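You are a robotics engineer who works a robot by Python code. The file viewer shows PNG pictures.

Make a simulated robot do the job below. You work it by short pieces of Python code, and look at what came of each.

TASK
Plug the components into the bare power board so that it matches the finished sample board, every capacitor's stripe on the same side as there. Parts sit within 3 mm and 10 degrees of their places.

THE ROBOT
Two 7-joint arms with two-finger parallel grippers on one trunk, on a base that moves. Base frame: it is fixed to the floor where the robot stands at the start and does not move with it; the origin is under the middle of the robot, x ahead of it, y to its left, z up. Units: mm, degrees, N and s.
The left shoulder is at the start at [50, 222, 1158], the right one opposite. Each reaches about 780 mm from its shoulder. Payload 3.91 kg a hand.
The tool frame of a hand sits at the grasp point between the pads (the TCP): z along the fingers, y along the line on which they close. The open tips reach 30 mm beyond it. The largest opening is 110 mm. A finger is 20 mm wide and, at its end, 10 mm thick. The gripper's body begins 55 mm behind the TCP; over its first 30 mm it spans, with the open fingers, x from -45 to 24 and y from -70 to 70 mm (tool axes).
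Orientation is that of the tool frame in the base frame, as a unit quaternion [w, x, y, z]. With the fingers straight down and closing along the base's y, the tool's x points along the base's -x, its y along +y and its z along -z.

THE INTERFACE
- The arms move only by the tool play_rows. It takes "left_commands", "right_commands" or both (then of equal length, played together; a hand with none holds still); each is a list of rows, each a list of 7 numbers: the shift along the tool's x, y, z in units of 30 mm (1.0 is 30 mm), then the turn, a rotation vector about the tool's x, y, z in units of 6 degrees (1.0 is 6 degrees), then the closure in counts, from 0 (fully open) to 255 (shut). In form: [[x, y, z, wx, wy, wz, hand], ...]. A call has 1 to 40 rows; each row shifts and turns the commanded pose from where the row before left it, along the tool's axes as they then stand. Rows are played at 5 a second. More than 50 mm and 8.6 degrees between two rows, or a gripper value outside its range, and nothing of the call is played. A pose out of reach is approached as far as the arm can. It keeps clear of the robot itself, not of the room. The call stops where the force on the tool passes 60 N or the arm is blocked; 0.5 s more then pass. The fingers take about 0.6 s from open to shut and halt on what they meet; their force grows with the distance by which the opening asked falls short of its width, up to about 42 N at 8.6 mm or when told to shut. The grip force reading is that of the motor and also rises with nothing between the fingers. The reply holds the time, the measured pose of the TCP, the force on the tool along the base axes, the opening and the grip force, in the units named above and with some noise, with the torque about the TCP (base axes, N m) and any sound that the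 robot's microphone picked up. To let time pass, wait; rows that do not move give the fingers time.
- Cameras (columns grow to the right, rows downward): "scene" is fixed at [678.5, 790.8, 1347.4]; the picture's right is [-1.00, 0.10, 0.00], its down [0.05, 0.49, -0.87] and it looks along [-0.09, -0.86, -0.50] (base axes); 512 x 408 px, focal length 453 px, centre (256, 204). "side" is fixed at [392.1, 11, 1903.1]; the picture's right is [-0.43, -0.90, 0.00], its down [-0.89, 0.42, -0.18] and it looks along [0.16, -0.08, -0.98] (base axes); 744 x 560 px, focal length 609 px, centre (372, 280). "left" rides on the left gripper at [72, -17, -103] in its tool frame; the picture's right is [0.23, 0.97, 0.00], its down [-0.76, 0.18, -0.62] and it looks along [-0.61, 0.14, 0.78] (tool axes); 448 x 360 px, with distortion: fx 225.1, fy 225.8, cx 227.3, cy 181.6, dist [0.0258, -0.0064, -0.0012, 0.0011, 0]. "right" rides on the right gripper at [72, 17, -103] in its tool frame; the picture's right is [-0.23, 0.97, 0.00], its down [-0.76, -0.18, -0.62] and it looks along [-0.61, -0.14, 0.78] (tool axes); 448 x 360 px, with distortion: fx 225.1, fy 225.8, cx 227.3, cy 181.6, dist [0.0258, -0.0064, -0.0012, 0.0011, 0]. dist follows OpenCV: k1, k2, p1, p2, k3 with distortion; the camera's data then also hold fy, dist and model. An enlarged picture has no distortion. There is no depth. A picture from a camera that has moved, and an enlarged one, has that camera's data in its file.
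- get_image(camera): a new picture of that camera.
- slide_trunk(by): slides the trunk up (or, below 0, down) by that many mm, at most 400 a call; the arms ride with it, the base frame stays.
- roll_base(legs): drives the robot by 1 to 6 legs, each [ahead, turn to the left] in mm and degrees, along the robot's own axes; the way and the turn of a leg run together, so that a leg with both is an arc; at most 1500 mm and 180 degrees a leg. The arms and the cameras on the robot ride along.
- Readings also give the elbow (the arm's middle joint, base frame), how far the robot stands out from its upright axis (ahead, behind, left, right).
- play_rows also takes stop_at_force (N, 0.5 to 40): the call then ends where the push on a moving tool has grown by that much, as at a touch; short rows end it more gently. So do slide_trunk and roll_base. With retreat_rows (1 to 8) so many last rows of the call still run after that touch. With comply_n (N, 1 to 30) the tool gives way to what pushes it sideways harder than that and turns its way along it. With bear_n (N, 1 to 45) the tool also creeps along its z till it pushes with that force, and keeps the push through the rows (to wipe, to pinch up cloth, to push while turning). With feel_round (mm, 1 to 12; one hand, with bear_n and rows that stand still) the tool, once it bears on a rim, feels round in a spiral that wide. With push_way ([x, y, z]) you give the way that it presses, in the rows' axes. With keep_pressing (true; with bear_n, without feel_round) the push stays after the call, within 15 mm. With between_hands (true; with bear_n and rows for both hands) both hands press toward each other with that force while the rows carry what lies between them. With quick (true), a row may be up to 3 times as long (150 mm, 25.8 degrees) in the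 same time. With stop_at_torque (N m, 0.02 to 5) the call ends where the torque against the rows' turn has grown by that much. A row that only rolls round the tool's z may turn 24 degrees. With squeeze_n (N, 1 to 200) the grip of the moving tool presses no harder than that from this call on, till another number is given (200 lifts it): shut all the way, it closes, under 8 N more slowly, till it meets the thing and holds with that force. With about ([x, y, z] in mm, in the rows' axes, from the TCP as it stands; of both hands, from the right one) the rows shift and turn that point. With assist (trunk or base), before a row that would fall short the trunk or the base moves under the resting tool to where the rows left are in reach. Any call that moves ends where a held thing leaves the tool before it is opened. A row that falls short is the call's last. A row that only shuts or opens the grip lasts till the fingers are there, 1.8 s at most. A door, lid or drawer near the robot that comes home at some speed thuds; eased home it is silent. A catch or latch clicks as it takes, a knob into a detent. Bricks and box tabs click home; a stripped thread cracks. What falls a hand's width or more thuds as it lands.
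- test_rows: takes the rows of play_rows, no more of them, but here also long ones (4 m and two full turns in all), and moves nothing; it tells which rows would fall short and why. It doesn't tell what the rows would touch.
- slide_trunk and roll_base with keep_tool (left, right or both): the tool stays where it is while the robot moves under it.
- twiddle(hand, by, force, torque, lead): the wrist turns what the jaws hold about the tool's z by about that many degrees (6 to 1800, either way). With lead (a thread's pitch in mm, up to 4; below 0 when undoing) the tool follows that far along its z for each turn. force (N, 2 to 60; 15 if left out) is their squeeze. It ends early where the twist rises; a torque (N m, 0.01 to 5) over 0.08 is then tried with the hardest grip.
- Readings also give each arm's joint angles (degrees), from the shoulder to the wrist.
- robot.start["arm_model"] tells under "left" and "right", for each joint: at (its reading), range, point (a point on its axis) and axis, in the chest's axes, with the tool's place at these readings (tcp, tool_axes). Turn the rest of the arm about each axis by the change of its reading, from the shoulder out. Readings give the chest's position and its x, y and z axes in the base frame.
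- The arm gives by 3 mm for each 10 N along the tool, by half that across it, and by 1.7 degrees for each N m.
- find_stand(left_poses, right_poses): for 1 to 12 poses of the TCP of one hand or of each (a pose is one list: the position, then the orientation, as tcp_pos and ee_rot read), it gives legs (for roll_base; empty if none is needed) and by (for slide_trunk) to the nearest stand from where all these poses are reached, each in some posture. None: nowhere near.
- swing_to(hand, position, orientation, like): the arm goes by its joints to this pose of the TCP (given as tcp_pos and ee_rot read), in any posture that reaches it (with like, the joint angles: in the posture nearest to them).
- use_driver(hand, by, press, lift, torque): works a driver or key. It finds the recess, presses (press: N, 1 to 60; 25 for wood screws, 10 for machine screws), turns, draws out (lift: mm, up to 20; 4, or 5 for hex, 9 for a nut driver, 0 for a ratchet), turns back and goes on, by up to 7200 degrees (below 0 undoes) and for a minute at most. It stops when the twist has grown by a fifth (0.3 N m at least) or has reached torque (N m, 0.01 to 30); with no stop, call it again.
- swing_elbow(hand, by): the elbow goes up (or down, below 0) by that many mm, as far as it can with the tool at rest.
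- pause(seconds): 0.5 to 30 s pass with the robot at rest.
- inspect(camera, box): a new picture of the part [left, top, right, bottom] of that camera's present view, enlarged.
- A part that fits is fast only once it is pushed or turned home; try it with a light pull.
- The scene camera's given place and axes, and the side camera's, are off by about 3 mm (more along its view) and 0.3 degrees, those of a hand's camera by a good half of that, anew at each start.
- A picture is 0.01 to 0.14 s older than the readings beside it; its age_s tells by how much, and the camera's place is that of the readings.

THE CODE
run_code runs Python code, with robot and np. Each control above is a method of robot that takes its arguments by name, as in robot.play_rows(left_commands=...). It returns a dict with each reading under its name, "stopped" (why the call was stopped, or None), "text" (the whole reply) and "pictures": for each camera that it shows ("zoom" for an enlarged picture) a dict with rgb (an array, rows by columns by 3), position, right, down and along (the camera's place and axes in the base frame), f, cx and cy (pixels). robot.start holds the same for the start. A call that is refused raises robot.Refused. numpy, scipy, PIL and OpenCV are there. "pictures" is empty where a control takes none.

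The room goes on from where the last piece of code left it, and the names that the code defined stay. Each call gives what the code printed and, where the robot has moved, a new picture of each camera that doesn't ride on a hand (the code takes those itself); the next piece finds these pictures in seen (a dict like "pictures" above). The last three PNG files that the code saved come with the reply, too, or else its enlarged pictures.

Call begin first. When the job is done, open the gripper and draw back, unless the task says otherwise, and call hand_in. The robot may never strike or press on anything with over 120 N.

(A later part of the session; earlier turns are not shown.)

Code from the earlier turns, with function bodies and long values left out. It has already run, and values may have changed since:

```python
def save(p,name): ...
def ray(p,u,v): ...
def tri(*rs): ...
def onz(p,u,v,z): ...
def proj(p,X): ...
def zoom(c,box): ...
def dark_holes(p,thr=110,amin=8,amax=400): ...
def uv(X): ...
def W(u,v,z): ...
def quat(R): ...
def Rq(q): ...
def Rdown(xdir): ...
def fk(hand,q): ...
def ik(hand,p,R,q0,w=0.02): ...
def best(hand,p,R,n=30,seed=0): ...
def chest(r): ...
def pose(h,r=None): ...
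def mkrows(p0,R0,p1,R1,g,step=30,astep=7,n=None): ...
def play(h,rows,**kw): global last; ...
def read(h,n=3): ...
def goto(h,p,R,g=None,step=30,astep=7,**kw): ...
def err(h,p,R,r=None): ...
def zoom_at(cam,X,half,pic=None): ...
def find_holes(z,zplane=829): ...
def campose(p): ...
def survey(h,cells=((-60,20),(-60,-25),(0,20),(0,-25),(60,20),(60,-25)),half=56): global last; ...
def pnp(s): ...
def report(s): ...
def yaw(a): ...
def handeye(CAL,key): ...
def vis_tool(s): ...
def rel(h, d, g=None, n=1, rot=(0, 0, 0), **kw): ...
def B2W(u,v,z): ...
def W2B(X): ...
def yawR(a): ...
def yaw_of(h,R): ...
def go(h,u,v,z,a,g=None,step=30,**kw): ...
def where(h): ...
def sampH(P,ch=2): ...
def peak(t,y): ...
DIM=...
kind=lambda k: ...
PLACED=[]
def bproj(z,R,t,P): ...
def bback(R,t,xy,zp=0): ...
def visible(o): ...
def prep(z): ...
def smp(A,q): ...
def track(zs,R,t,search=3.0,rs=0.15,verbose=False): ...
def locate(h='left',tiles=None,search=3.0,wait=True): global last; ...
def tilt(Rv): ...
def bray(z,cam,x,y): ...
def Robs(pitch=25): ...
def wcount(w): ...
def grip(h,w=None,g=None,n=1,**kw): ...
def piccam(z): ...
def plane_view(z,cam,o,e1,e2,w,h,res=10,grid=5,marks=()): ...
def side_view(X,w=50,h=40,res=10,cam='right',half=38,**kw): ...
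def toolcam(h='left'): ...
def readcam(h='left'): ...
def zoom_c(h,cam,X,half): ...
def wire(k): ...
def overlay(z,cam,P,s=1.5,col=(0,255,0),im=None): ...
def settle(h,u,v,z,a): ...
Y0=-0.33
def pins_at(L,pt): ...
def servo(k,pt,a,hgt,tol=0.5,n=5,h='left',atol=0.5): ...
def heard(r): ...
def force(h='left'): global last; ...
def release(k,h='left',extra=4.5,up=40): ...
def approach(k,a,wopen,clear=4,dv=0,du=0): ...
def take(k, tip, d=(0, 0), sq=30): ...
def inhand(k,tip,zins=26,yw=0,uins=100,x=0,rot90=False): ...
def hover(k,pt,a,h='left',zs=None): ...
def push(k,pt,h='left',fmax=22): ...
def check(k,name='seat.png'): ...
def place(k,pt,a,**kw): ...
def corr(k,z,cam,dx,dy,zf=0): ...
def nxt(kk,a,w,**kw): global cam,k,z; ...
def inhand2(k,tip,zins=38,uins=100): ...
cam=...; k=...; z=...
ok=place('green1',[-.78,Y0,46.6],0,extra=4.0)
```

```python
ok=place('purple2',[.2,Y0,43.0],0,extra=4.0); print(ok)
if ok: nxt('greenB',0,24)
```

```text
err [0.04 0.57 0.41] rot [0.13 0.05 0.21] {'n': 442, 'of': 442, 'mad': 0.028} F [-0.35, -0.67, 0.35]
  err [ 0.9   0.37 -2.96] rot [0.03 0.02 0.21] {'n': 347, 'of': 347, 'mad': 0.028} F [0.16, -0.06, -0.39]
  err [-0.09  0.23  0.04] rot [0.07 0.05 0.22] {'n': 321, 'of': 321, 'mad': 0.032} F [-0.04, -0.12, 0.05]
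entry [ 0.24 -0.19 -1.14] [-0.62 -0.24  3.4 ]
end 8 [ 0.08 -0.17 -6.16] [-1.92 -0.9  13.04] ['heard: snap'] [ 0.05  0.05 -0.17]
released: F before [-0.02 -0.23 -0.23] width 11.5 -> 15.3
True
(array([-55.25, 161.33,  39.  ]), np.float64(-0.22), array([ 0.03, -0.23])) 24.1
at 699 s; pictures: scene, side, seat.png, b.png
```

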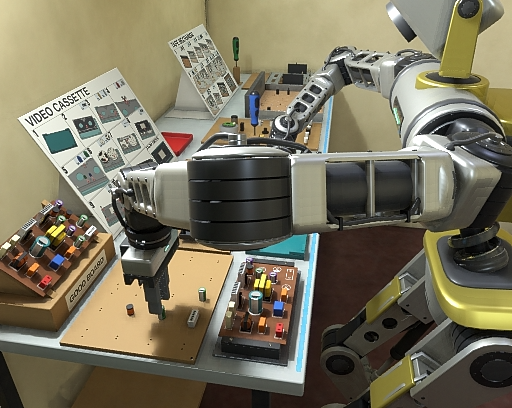

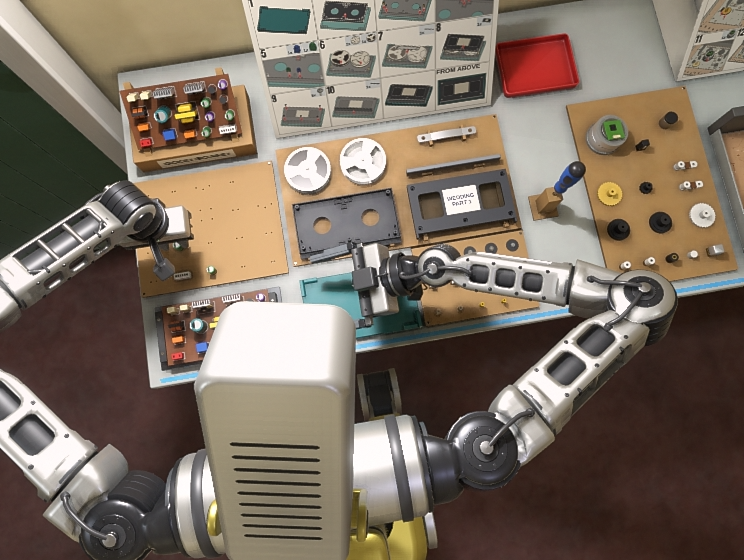

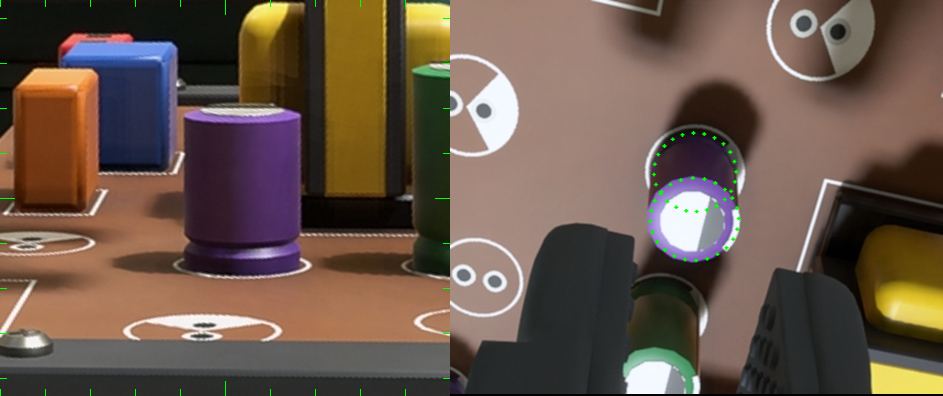

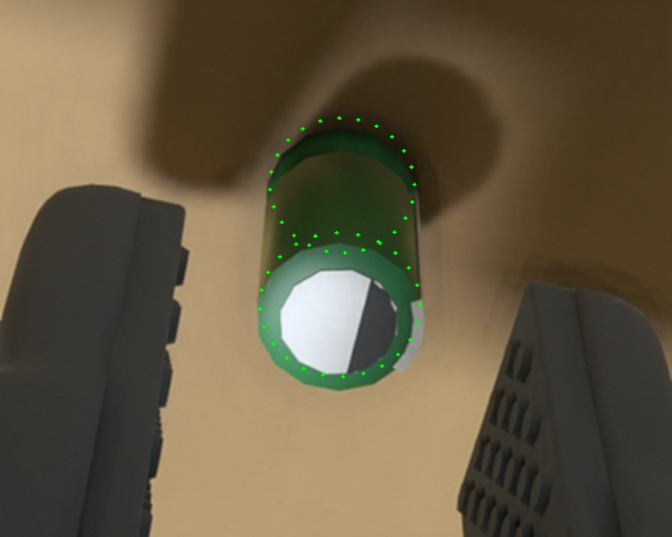

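```python
if take(k,10,d=corr(k,z,cam,0,11)): inhand(k,10,zins=42)
```

```text
corr [-0.44 -0.35]
gripped 11.4 25.6 [ 0.22  0.19 -0.04] [-57.23 159.52  22.1 ]
lift [-0.2, -0.7, -1.3] []
width 11.4
at 707 s; pictures: scene, side, hand.png
```

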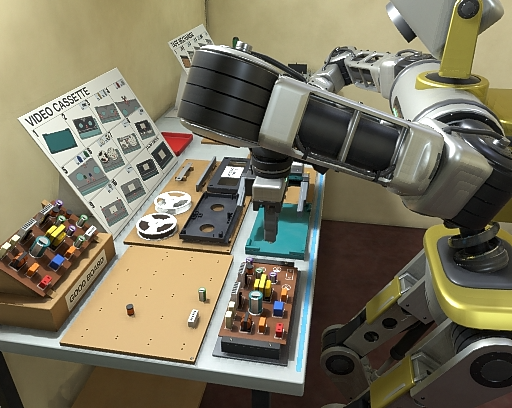

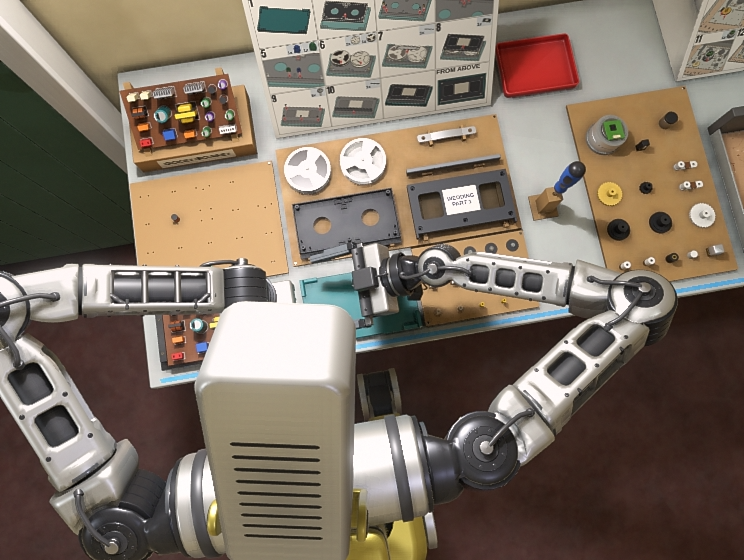

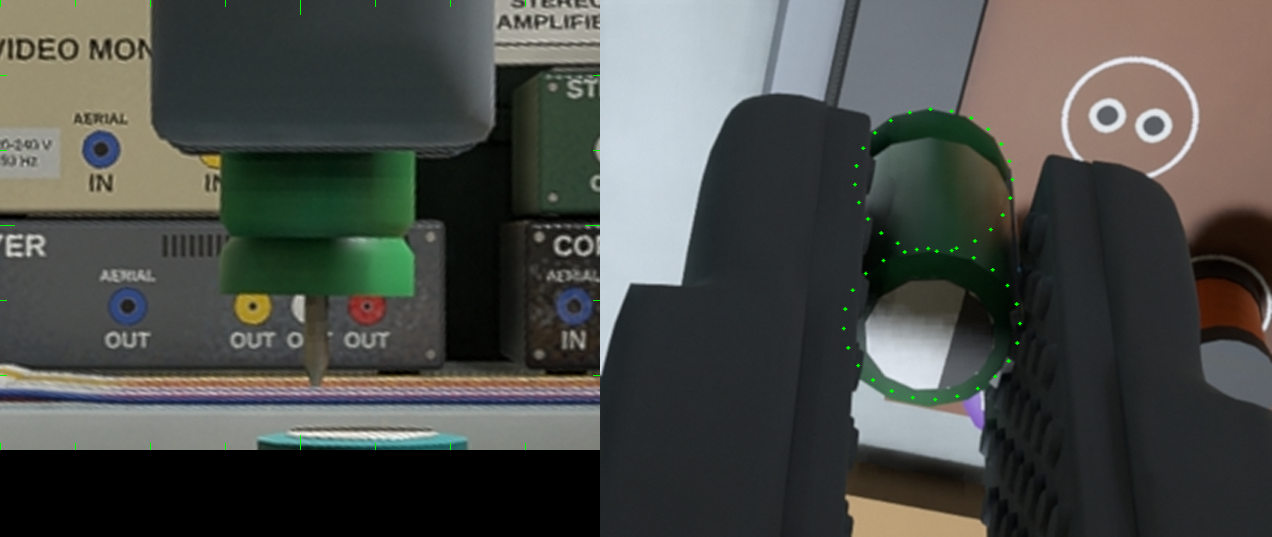

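```python
ok=place('green3',[.45,Y0,45.2],0,extra=4.0); print(ok)
if ok: nxt('indA',0,24)
```

```text
err [ 0.07  0.95 -0.54] rot [0.31 0.24 0.04] {'n': 413, 'of': 413, 'mad': 0.032} F [0.27, -0.22, 0.13]
  err [-0.21  0.94 -3.61] rot [0.34 0.22 0.03] {'n': 301, 'of': 301, 'mad': 0.02} F [-0.01, 0.11, -0.14]
  err [0.03 0.26 0.35] rot [0.4  0.18 0.01] {'n': 295, 'of': 295, 'mad': 0.017} F [-1.12, 0.38, -0.17]
entry [ 0.09 -0.29 -0.97] [-0.53 -0.47  4.02]
end 6 [ 0.06 -0.31 -5.85] [-1.33 -0.47 11.58] ['heard: snap'] [-0.19 -0.08 -0.07]
released: F before [-0.07 -0.12 -0.45] width 11.4 -> 14.9
True
(array([-55.92, 216.27,  32.2 ]), np.float64(0.01), array([ 0.16, -0.32])) 23.9
at 729 s; pictures: scene, side, seat.png, b.png
```

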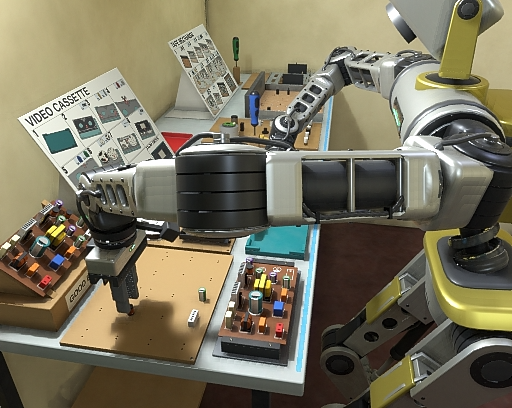

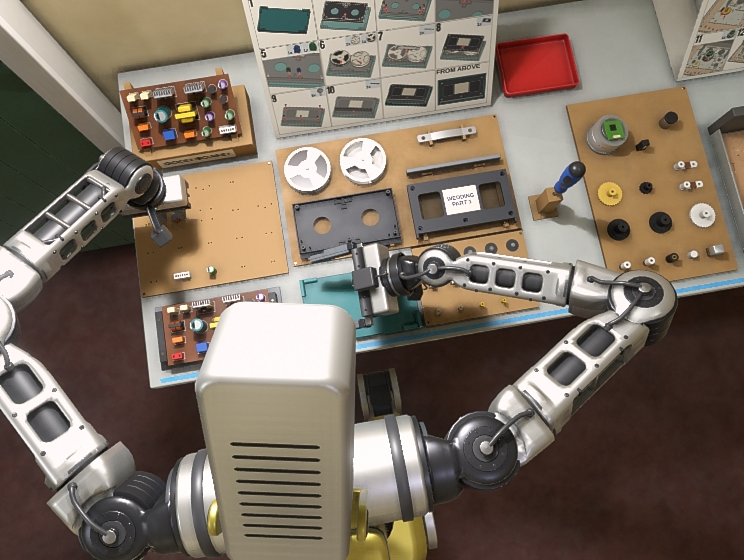

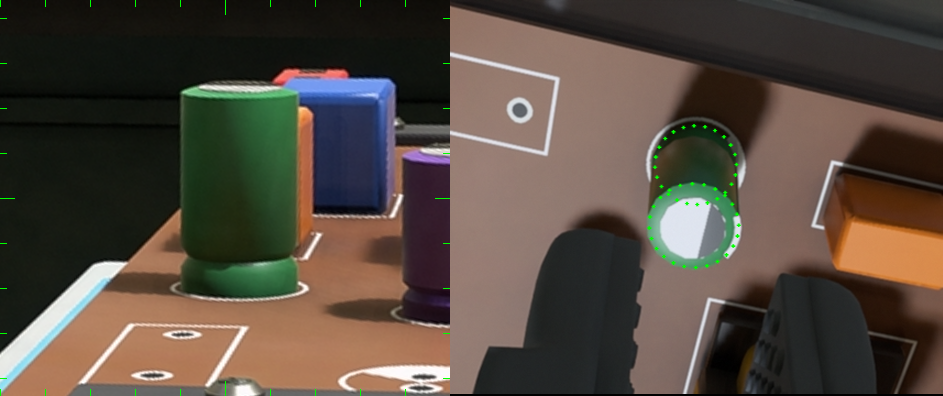

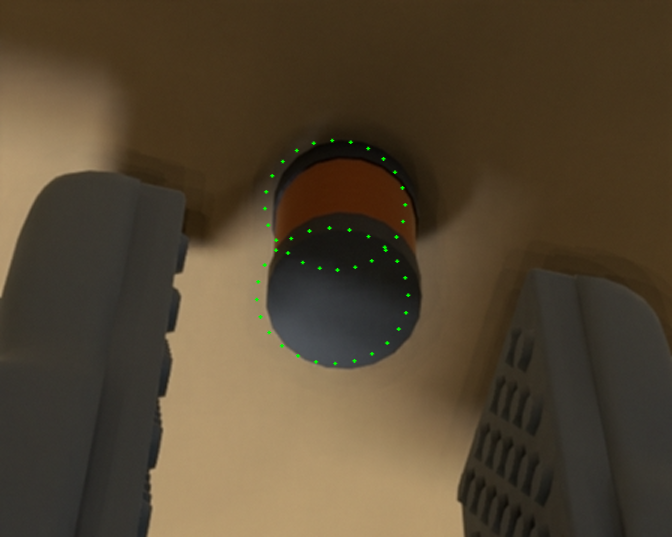

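```python
if take(k,5.5,d=corr(k,z,cam,11,2)): inhand(k,5.5,zins=42)
```

```text
corr [-0.53 -1.41]
gripped 10.3 27.3 [-0.03 -0.27 -0.04] [-56.61 215.77  17.7 ]
lift [-0.3, 0.3, 0.4] []
width 10.3
at 738 s; pictures: scene, side, hand.png
```

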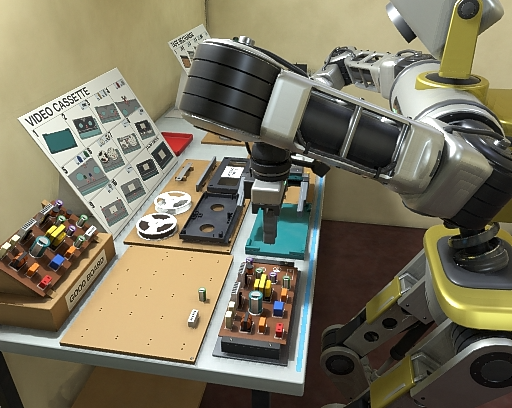

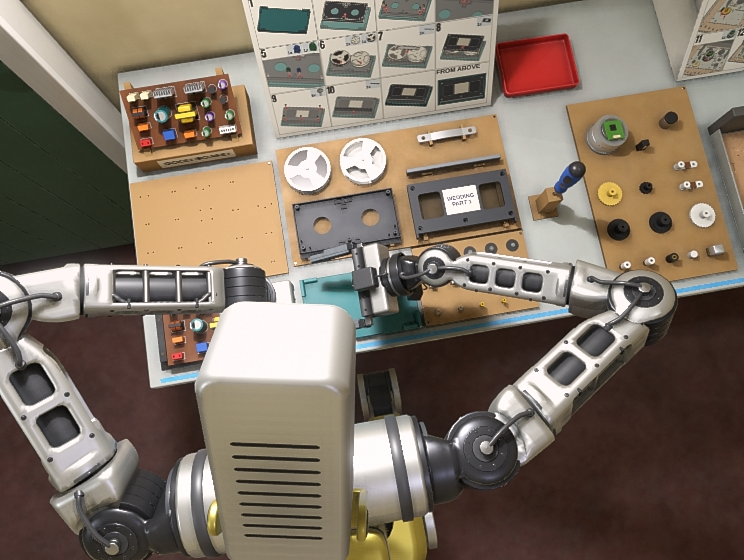

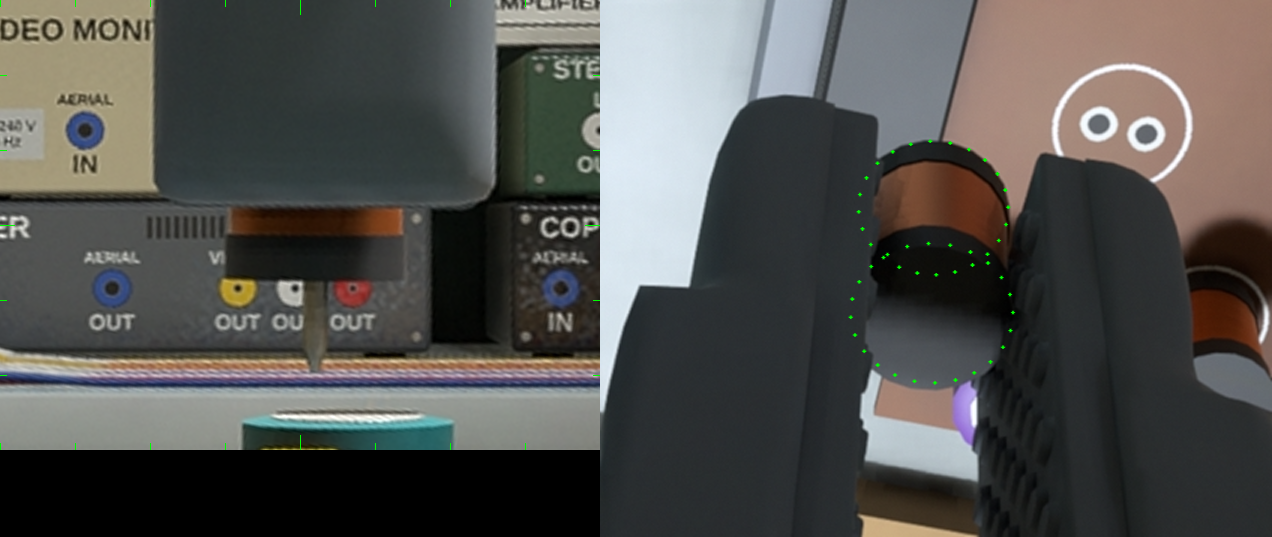

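```python
ok=place('ind2',[.68,Y0,40.8],0,extra=4.0); print(ok)
if ok: nxt('white',-90,20)
```

```text
err [0.34 0.83 1.24] rot [-0.15 -0.43  0.01] {'n': 393, 'of': 393, 'mad': 0.017} F [0.03, -0.31, 0.22]
  err [0.34 0.82 0.23] rot [-0.15 -0.43  0.01] {'n': 385, 'of': 385, 'mad': 0.017} F [-0.06, 0.47, -0.05]
  err [ 1.04  0.06 -3.26] rot [-0.12 -0.47 -0.  ] {'n': 285, 'of': 285, 'mad': 0.017} F [0.24, 0.57, -0.24]
  err [ 0.09 -0.22 -0.39] rot [-0.14 -0.43 -0.01] {'n': 277, 'of': 279, 'mad': 0.017} F [0.25, -0.08, -0.03]
entry [-0.   -0.07 -1.14] [ 0.23 -0.25  2.89]
end 8 [ 0.05 -0.09 -6.15] [ 0.53 -0.9  12.4 ] ['heard: snap'] [0.3  0.32 0.01]
released: F before [ 0.5  -0.24 -0.41] width 10.3 -> 14.4
True
(array([-55.89, 104.76,  31.1 ]), np.float64(-90.27), array([ 0.34, -0.12])) 20.3
at 763 s; pictures: scene, side, seat.png, b.png
```

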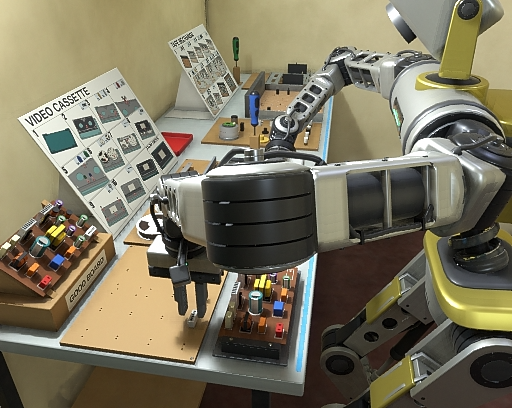

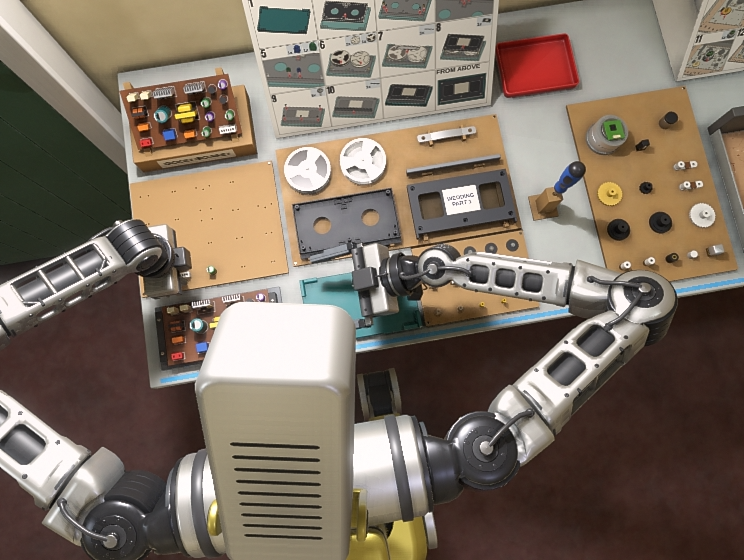

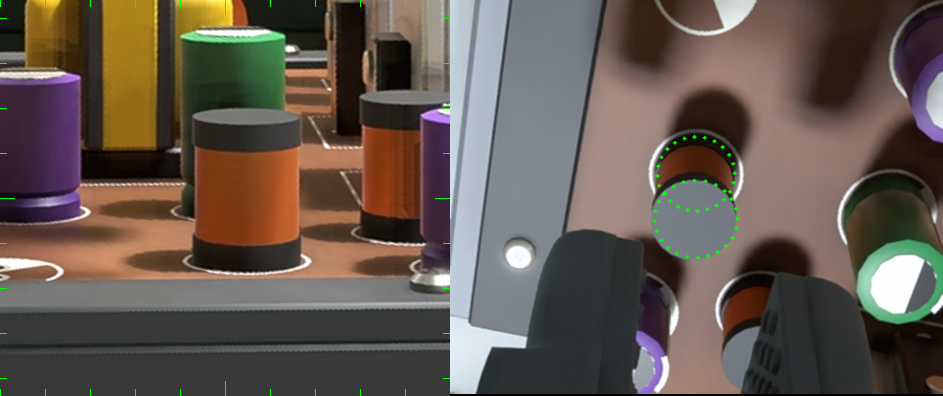

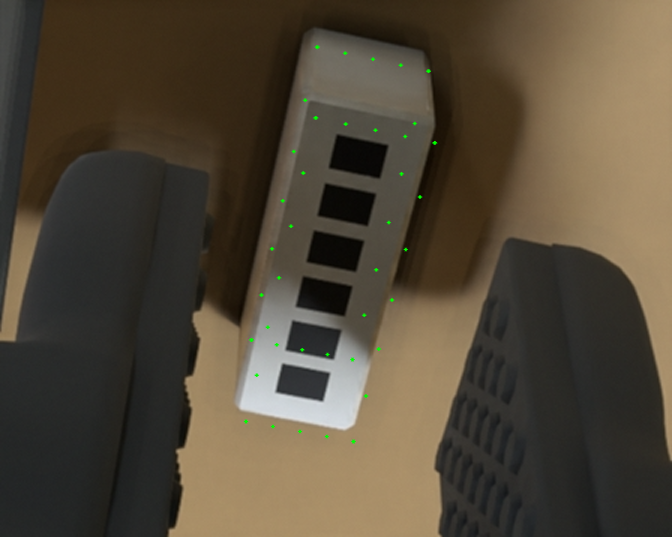

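```python
if take(k,3.5,d=corr(k,z,cam,-4,-14)): inhand(k,3.5,zins=42)
```

```text
corr [-0.34 -0.24]
gripped 8.9 29.3 [ 0.13 -0.01 -0.08] [-54.37 105.62  15.3 ]
lift [0.2, 0.1, -0.6] []
width 8.9
at 772 s; pictures: scene, side, hand.png
```

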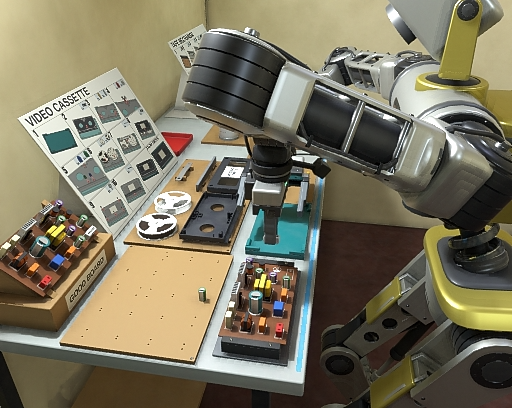

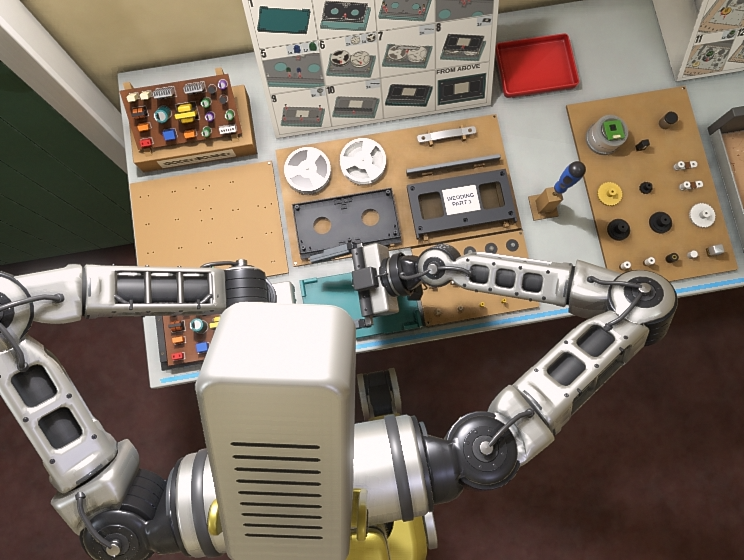

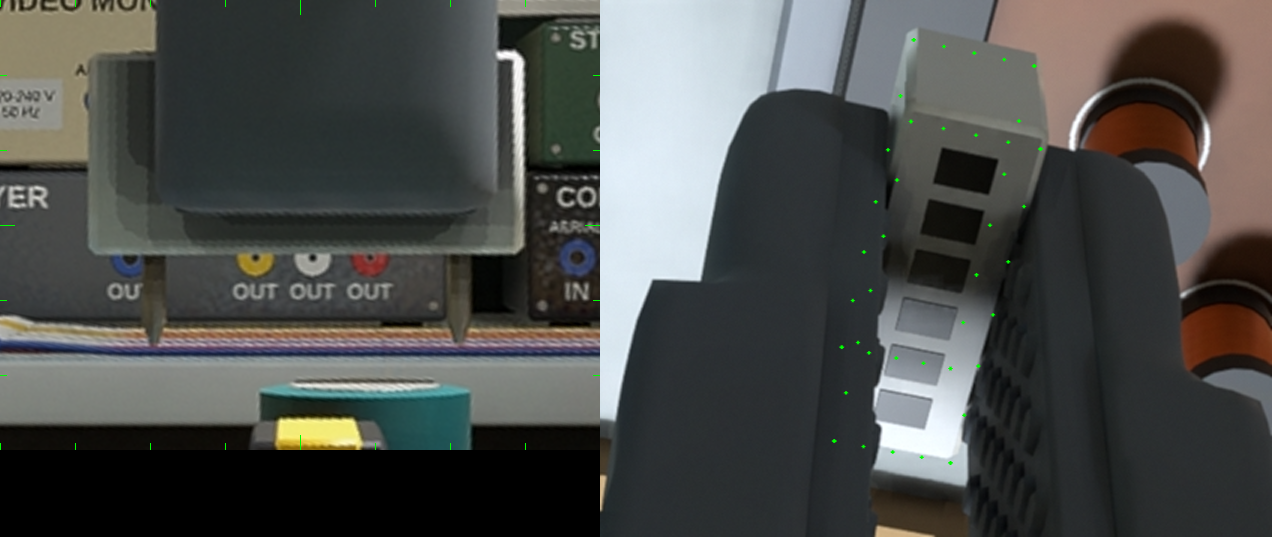

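```python
ok=place('white',[1.3,-.5,38.9],-90); print(ok)
if ok: nxt('greenC',0,24)
```

```text
err [0.51 0.05 0.93] rot [-0.35 -0.14 -0.11] {'n': 278, 'of': 278, 'mad': 0.015} F [0.15, 0.4, -0.05]
  err [ 0.51 -0.06  0.88] rot [-0.33 -0.15 -0.17] {'n': 277, 'of': 277, 'mad': 0.013} F [-0.3, -0.01, 0.01]
  err [ 0.45 -0.27 -4.12] rot [-0.29 -0.06 -0.13] {'n': 170, 'of': 172, 'mad': 0.015} F [-0.15, -0.07, 0.21]
  err [ 0.53 -0.73  0.25] rot [-0.31 -0.09 -0.16] {'n': 151, 'of': 151, 'mad': 0.015} F [-0.21, 0.39, 0.02]
  err [0.14 0.08 0.17] rot [-0.39 -0.06 -0.11] {'n': 151, 'of': 151, 'mad': 0.015} F [-0.07, 0.19, 0.05]
entry [-0.02  0.16 -1.39] [0.24 0.45 3.06]
end 7 [ 0.05  0.16 -6.31] [-1.32 -0.54 11.64] ['heard: snap'] [  0.4    0.18 -89.85]
released: F before [ 0.62 -0.19  2.74] width 8.9 -> 13.9
True
(array([ -1.04, 104.67,  39.  ]), np.float64(-0.1), array([ 0.13, -0.1 ])) 23.8
at 800 s; pictures: scene, side, seat.png, b.png
```

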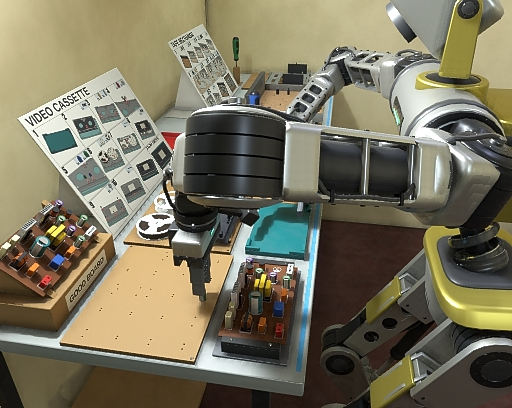

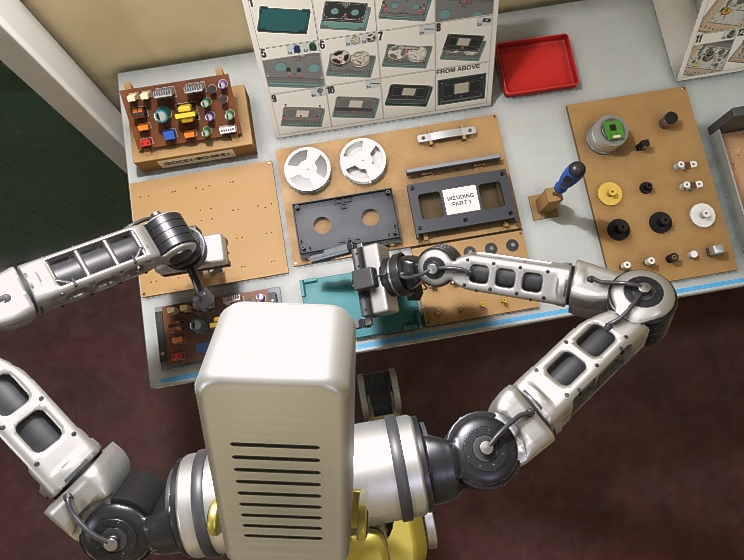

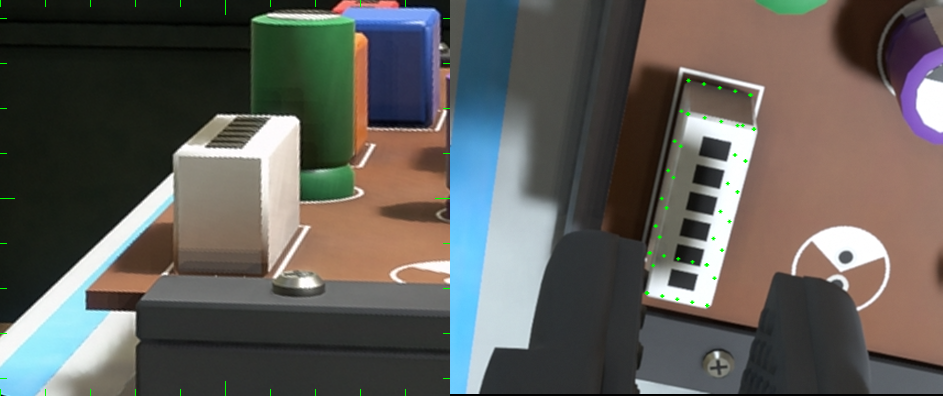

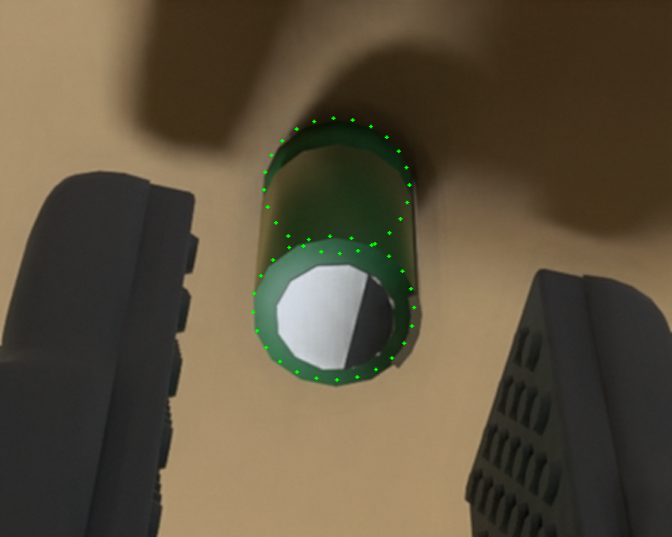

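```python
if take(k,10,d=corr(k,z,cam,1,4)): inhand(k,10,zins=42)
```

```text
corr [0.49 0.59]
gripped 11.5 26.2 [0.02 0.06 0.29] [ -0.83 105.36  21.6 ]
lift [-0.2, 0.2, 0.2] []
width 11.5
at 807 s; pictures: scene, side, hand.png
```

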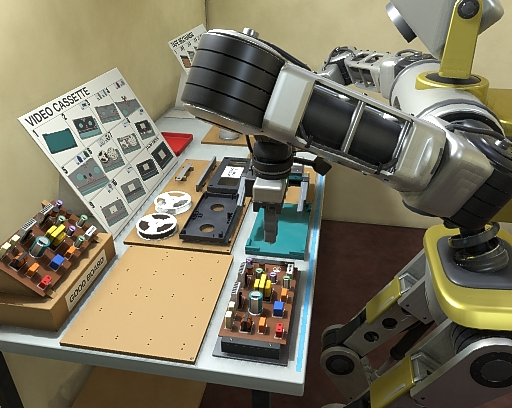

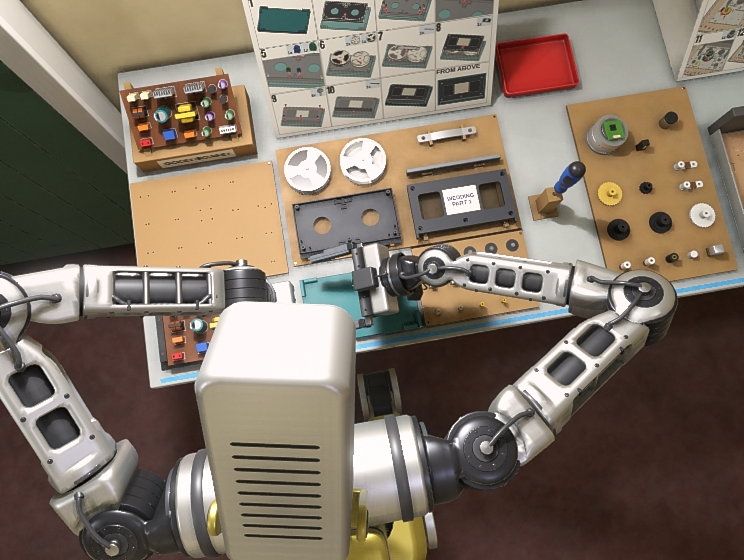

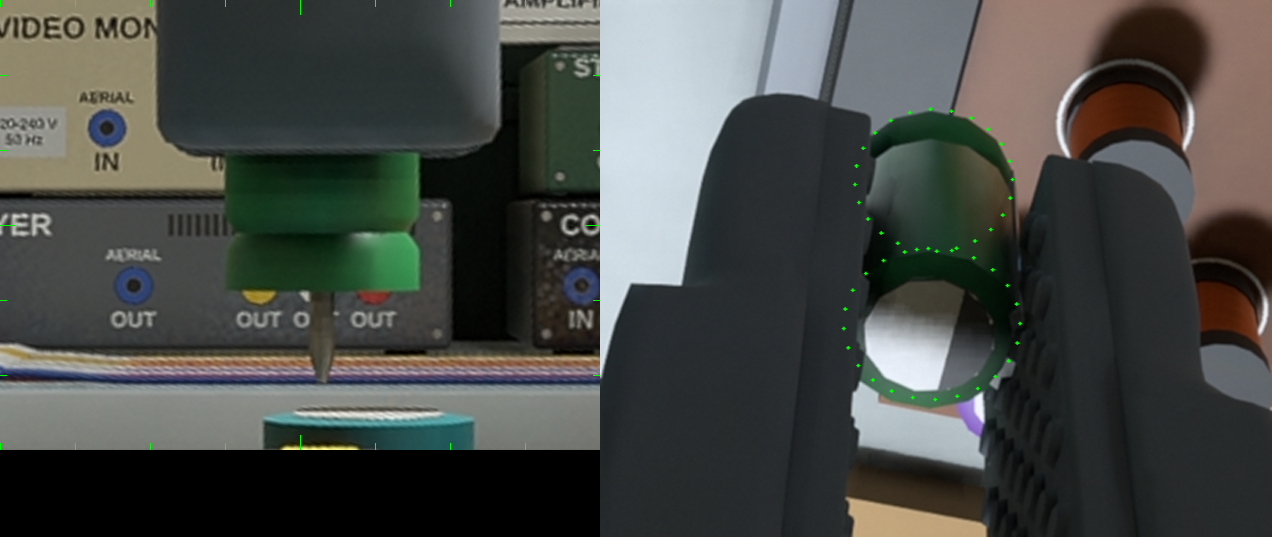

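```python
ok=place('green2',[.42,Y0,44.9],0,extra=4.0); print(ok,len(PLACED))
```

```text
err [-0.33 -0.33  0.41] rot [ 0.03 -0.31  0.06] {'n': 240, 'of': 241, 'mad': 0.035} F [0.21, 0.22, 0.26]
  err [-0.34  0.19 -3.35] rot [-0.08 -0.38  0.  ] {'n': 136, 'of': 136, 'mad': 0.016} F [0.53, 0.29, 0.0]
  err [-0.35  0.19 -0.31] rot [-0.08 -0.43 -0.01] {'n': 134, 'of': 134, 'mad': 0.016} F [-0.12, 0.06, 0.04]
entry [ 0.32 -0.11 -1.01] [-0.06  0.14  2.51]
end 7 [-0.05 -0.06 -6.4 ] [-1.47  0.27 11.67] ['heard: snap'] [ 0.26  0.34 -0.1 ]
released: F before [ 0.24  0.75 -0.05] width 11.5 -> 15.6
True 19
at 827 s; pictures: scene, side, seat.png
```

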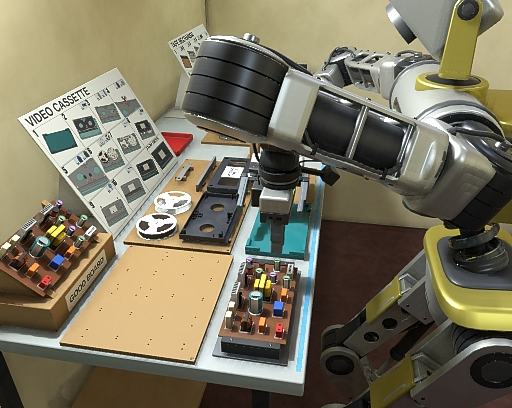

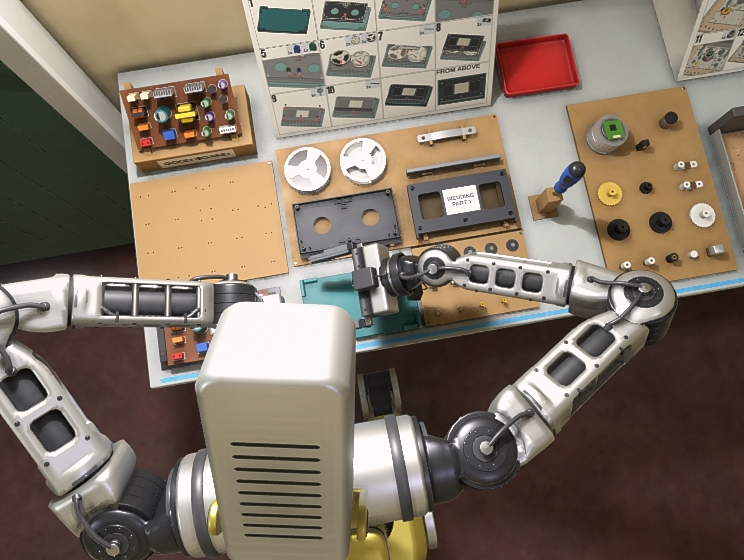

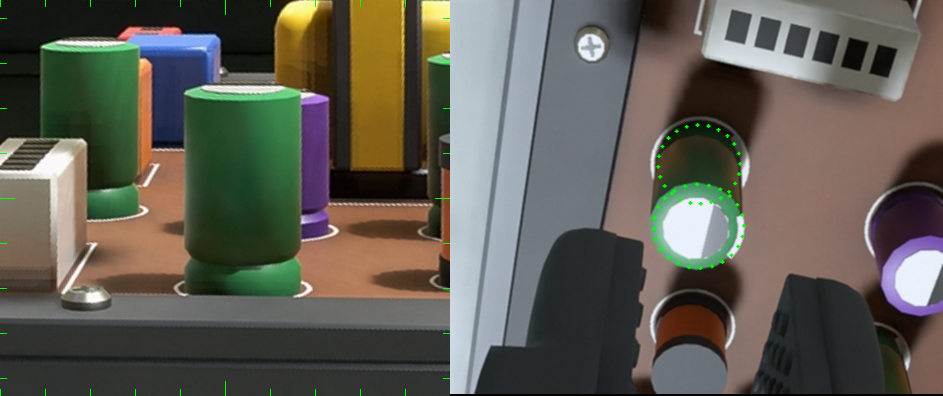

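```python
rel('left',(0,0,90)); go('left',-130,0,220,0,g=0)
rel('right',(60,0,150),g=0)
r=robot.roll_base(legs=[[-170,0]]); last=r; print(r['stopped'],r['robot x, y, heading'],r['left_width'],r['right_width'])
save(zoom('side',[150,275,295,380]),'a.png'); save(zoom('side',[110,60,255,165]),'b.png'); save(zoom('scene',[205,245,315,365]),'c.png')
```

```text
None [112.8, 186.6, -15.8] 110.0 110.0
at 833 s; pictures: scene, side, a.png, b.png, c.png
```

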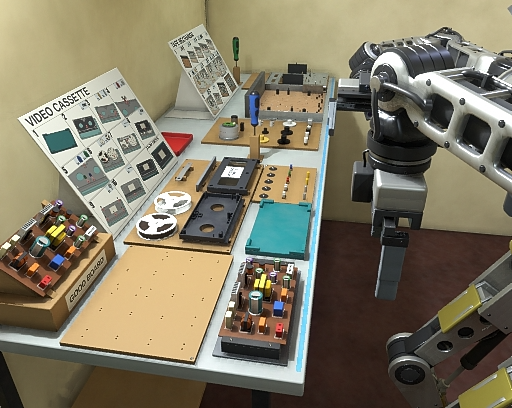

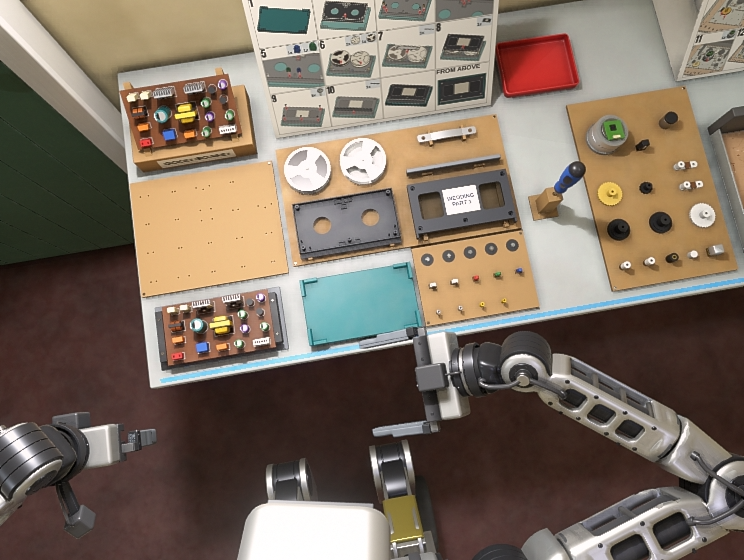

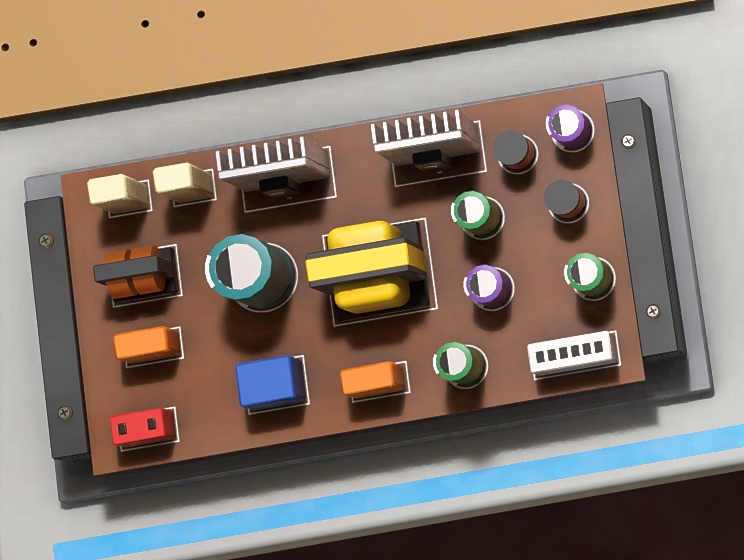

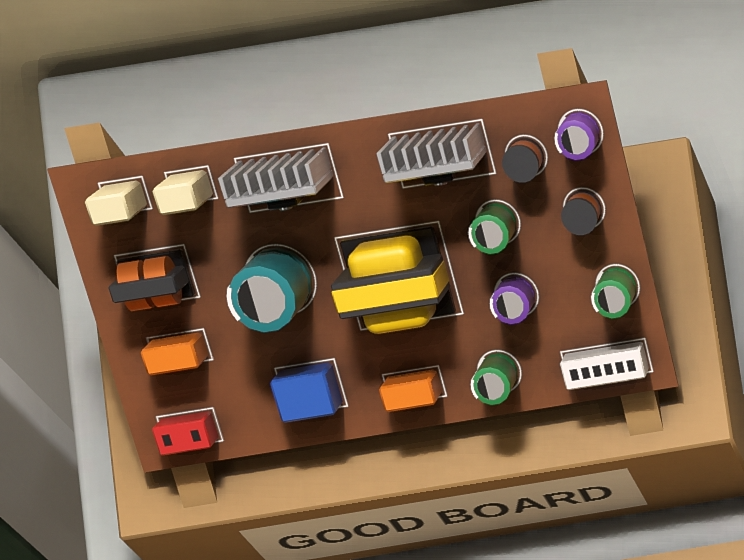

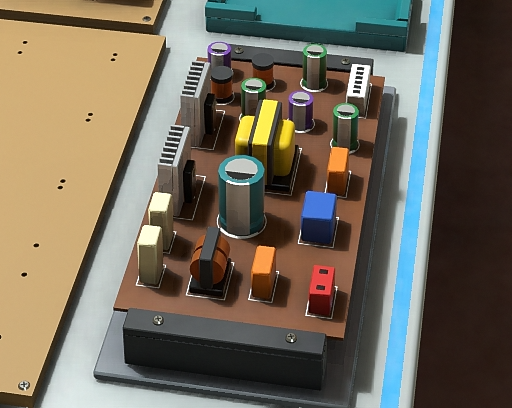

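Request:
hand_in()

```text
Handed in.
```

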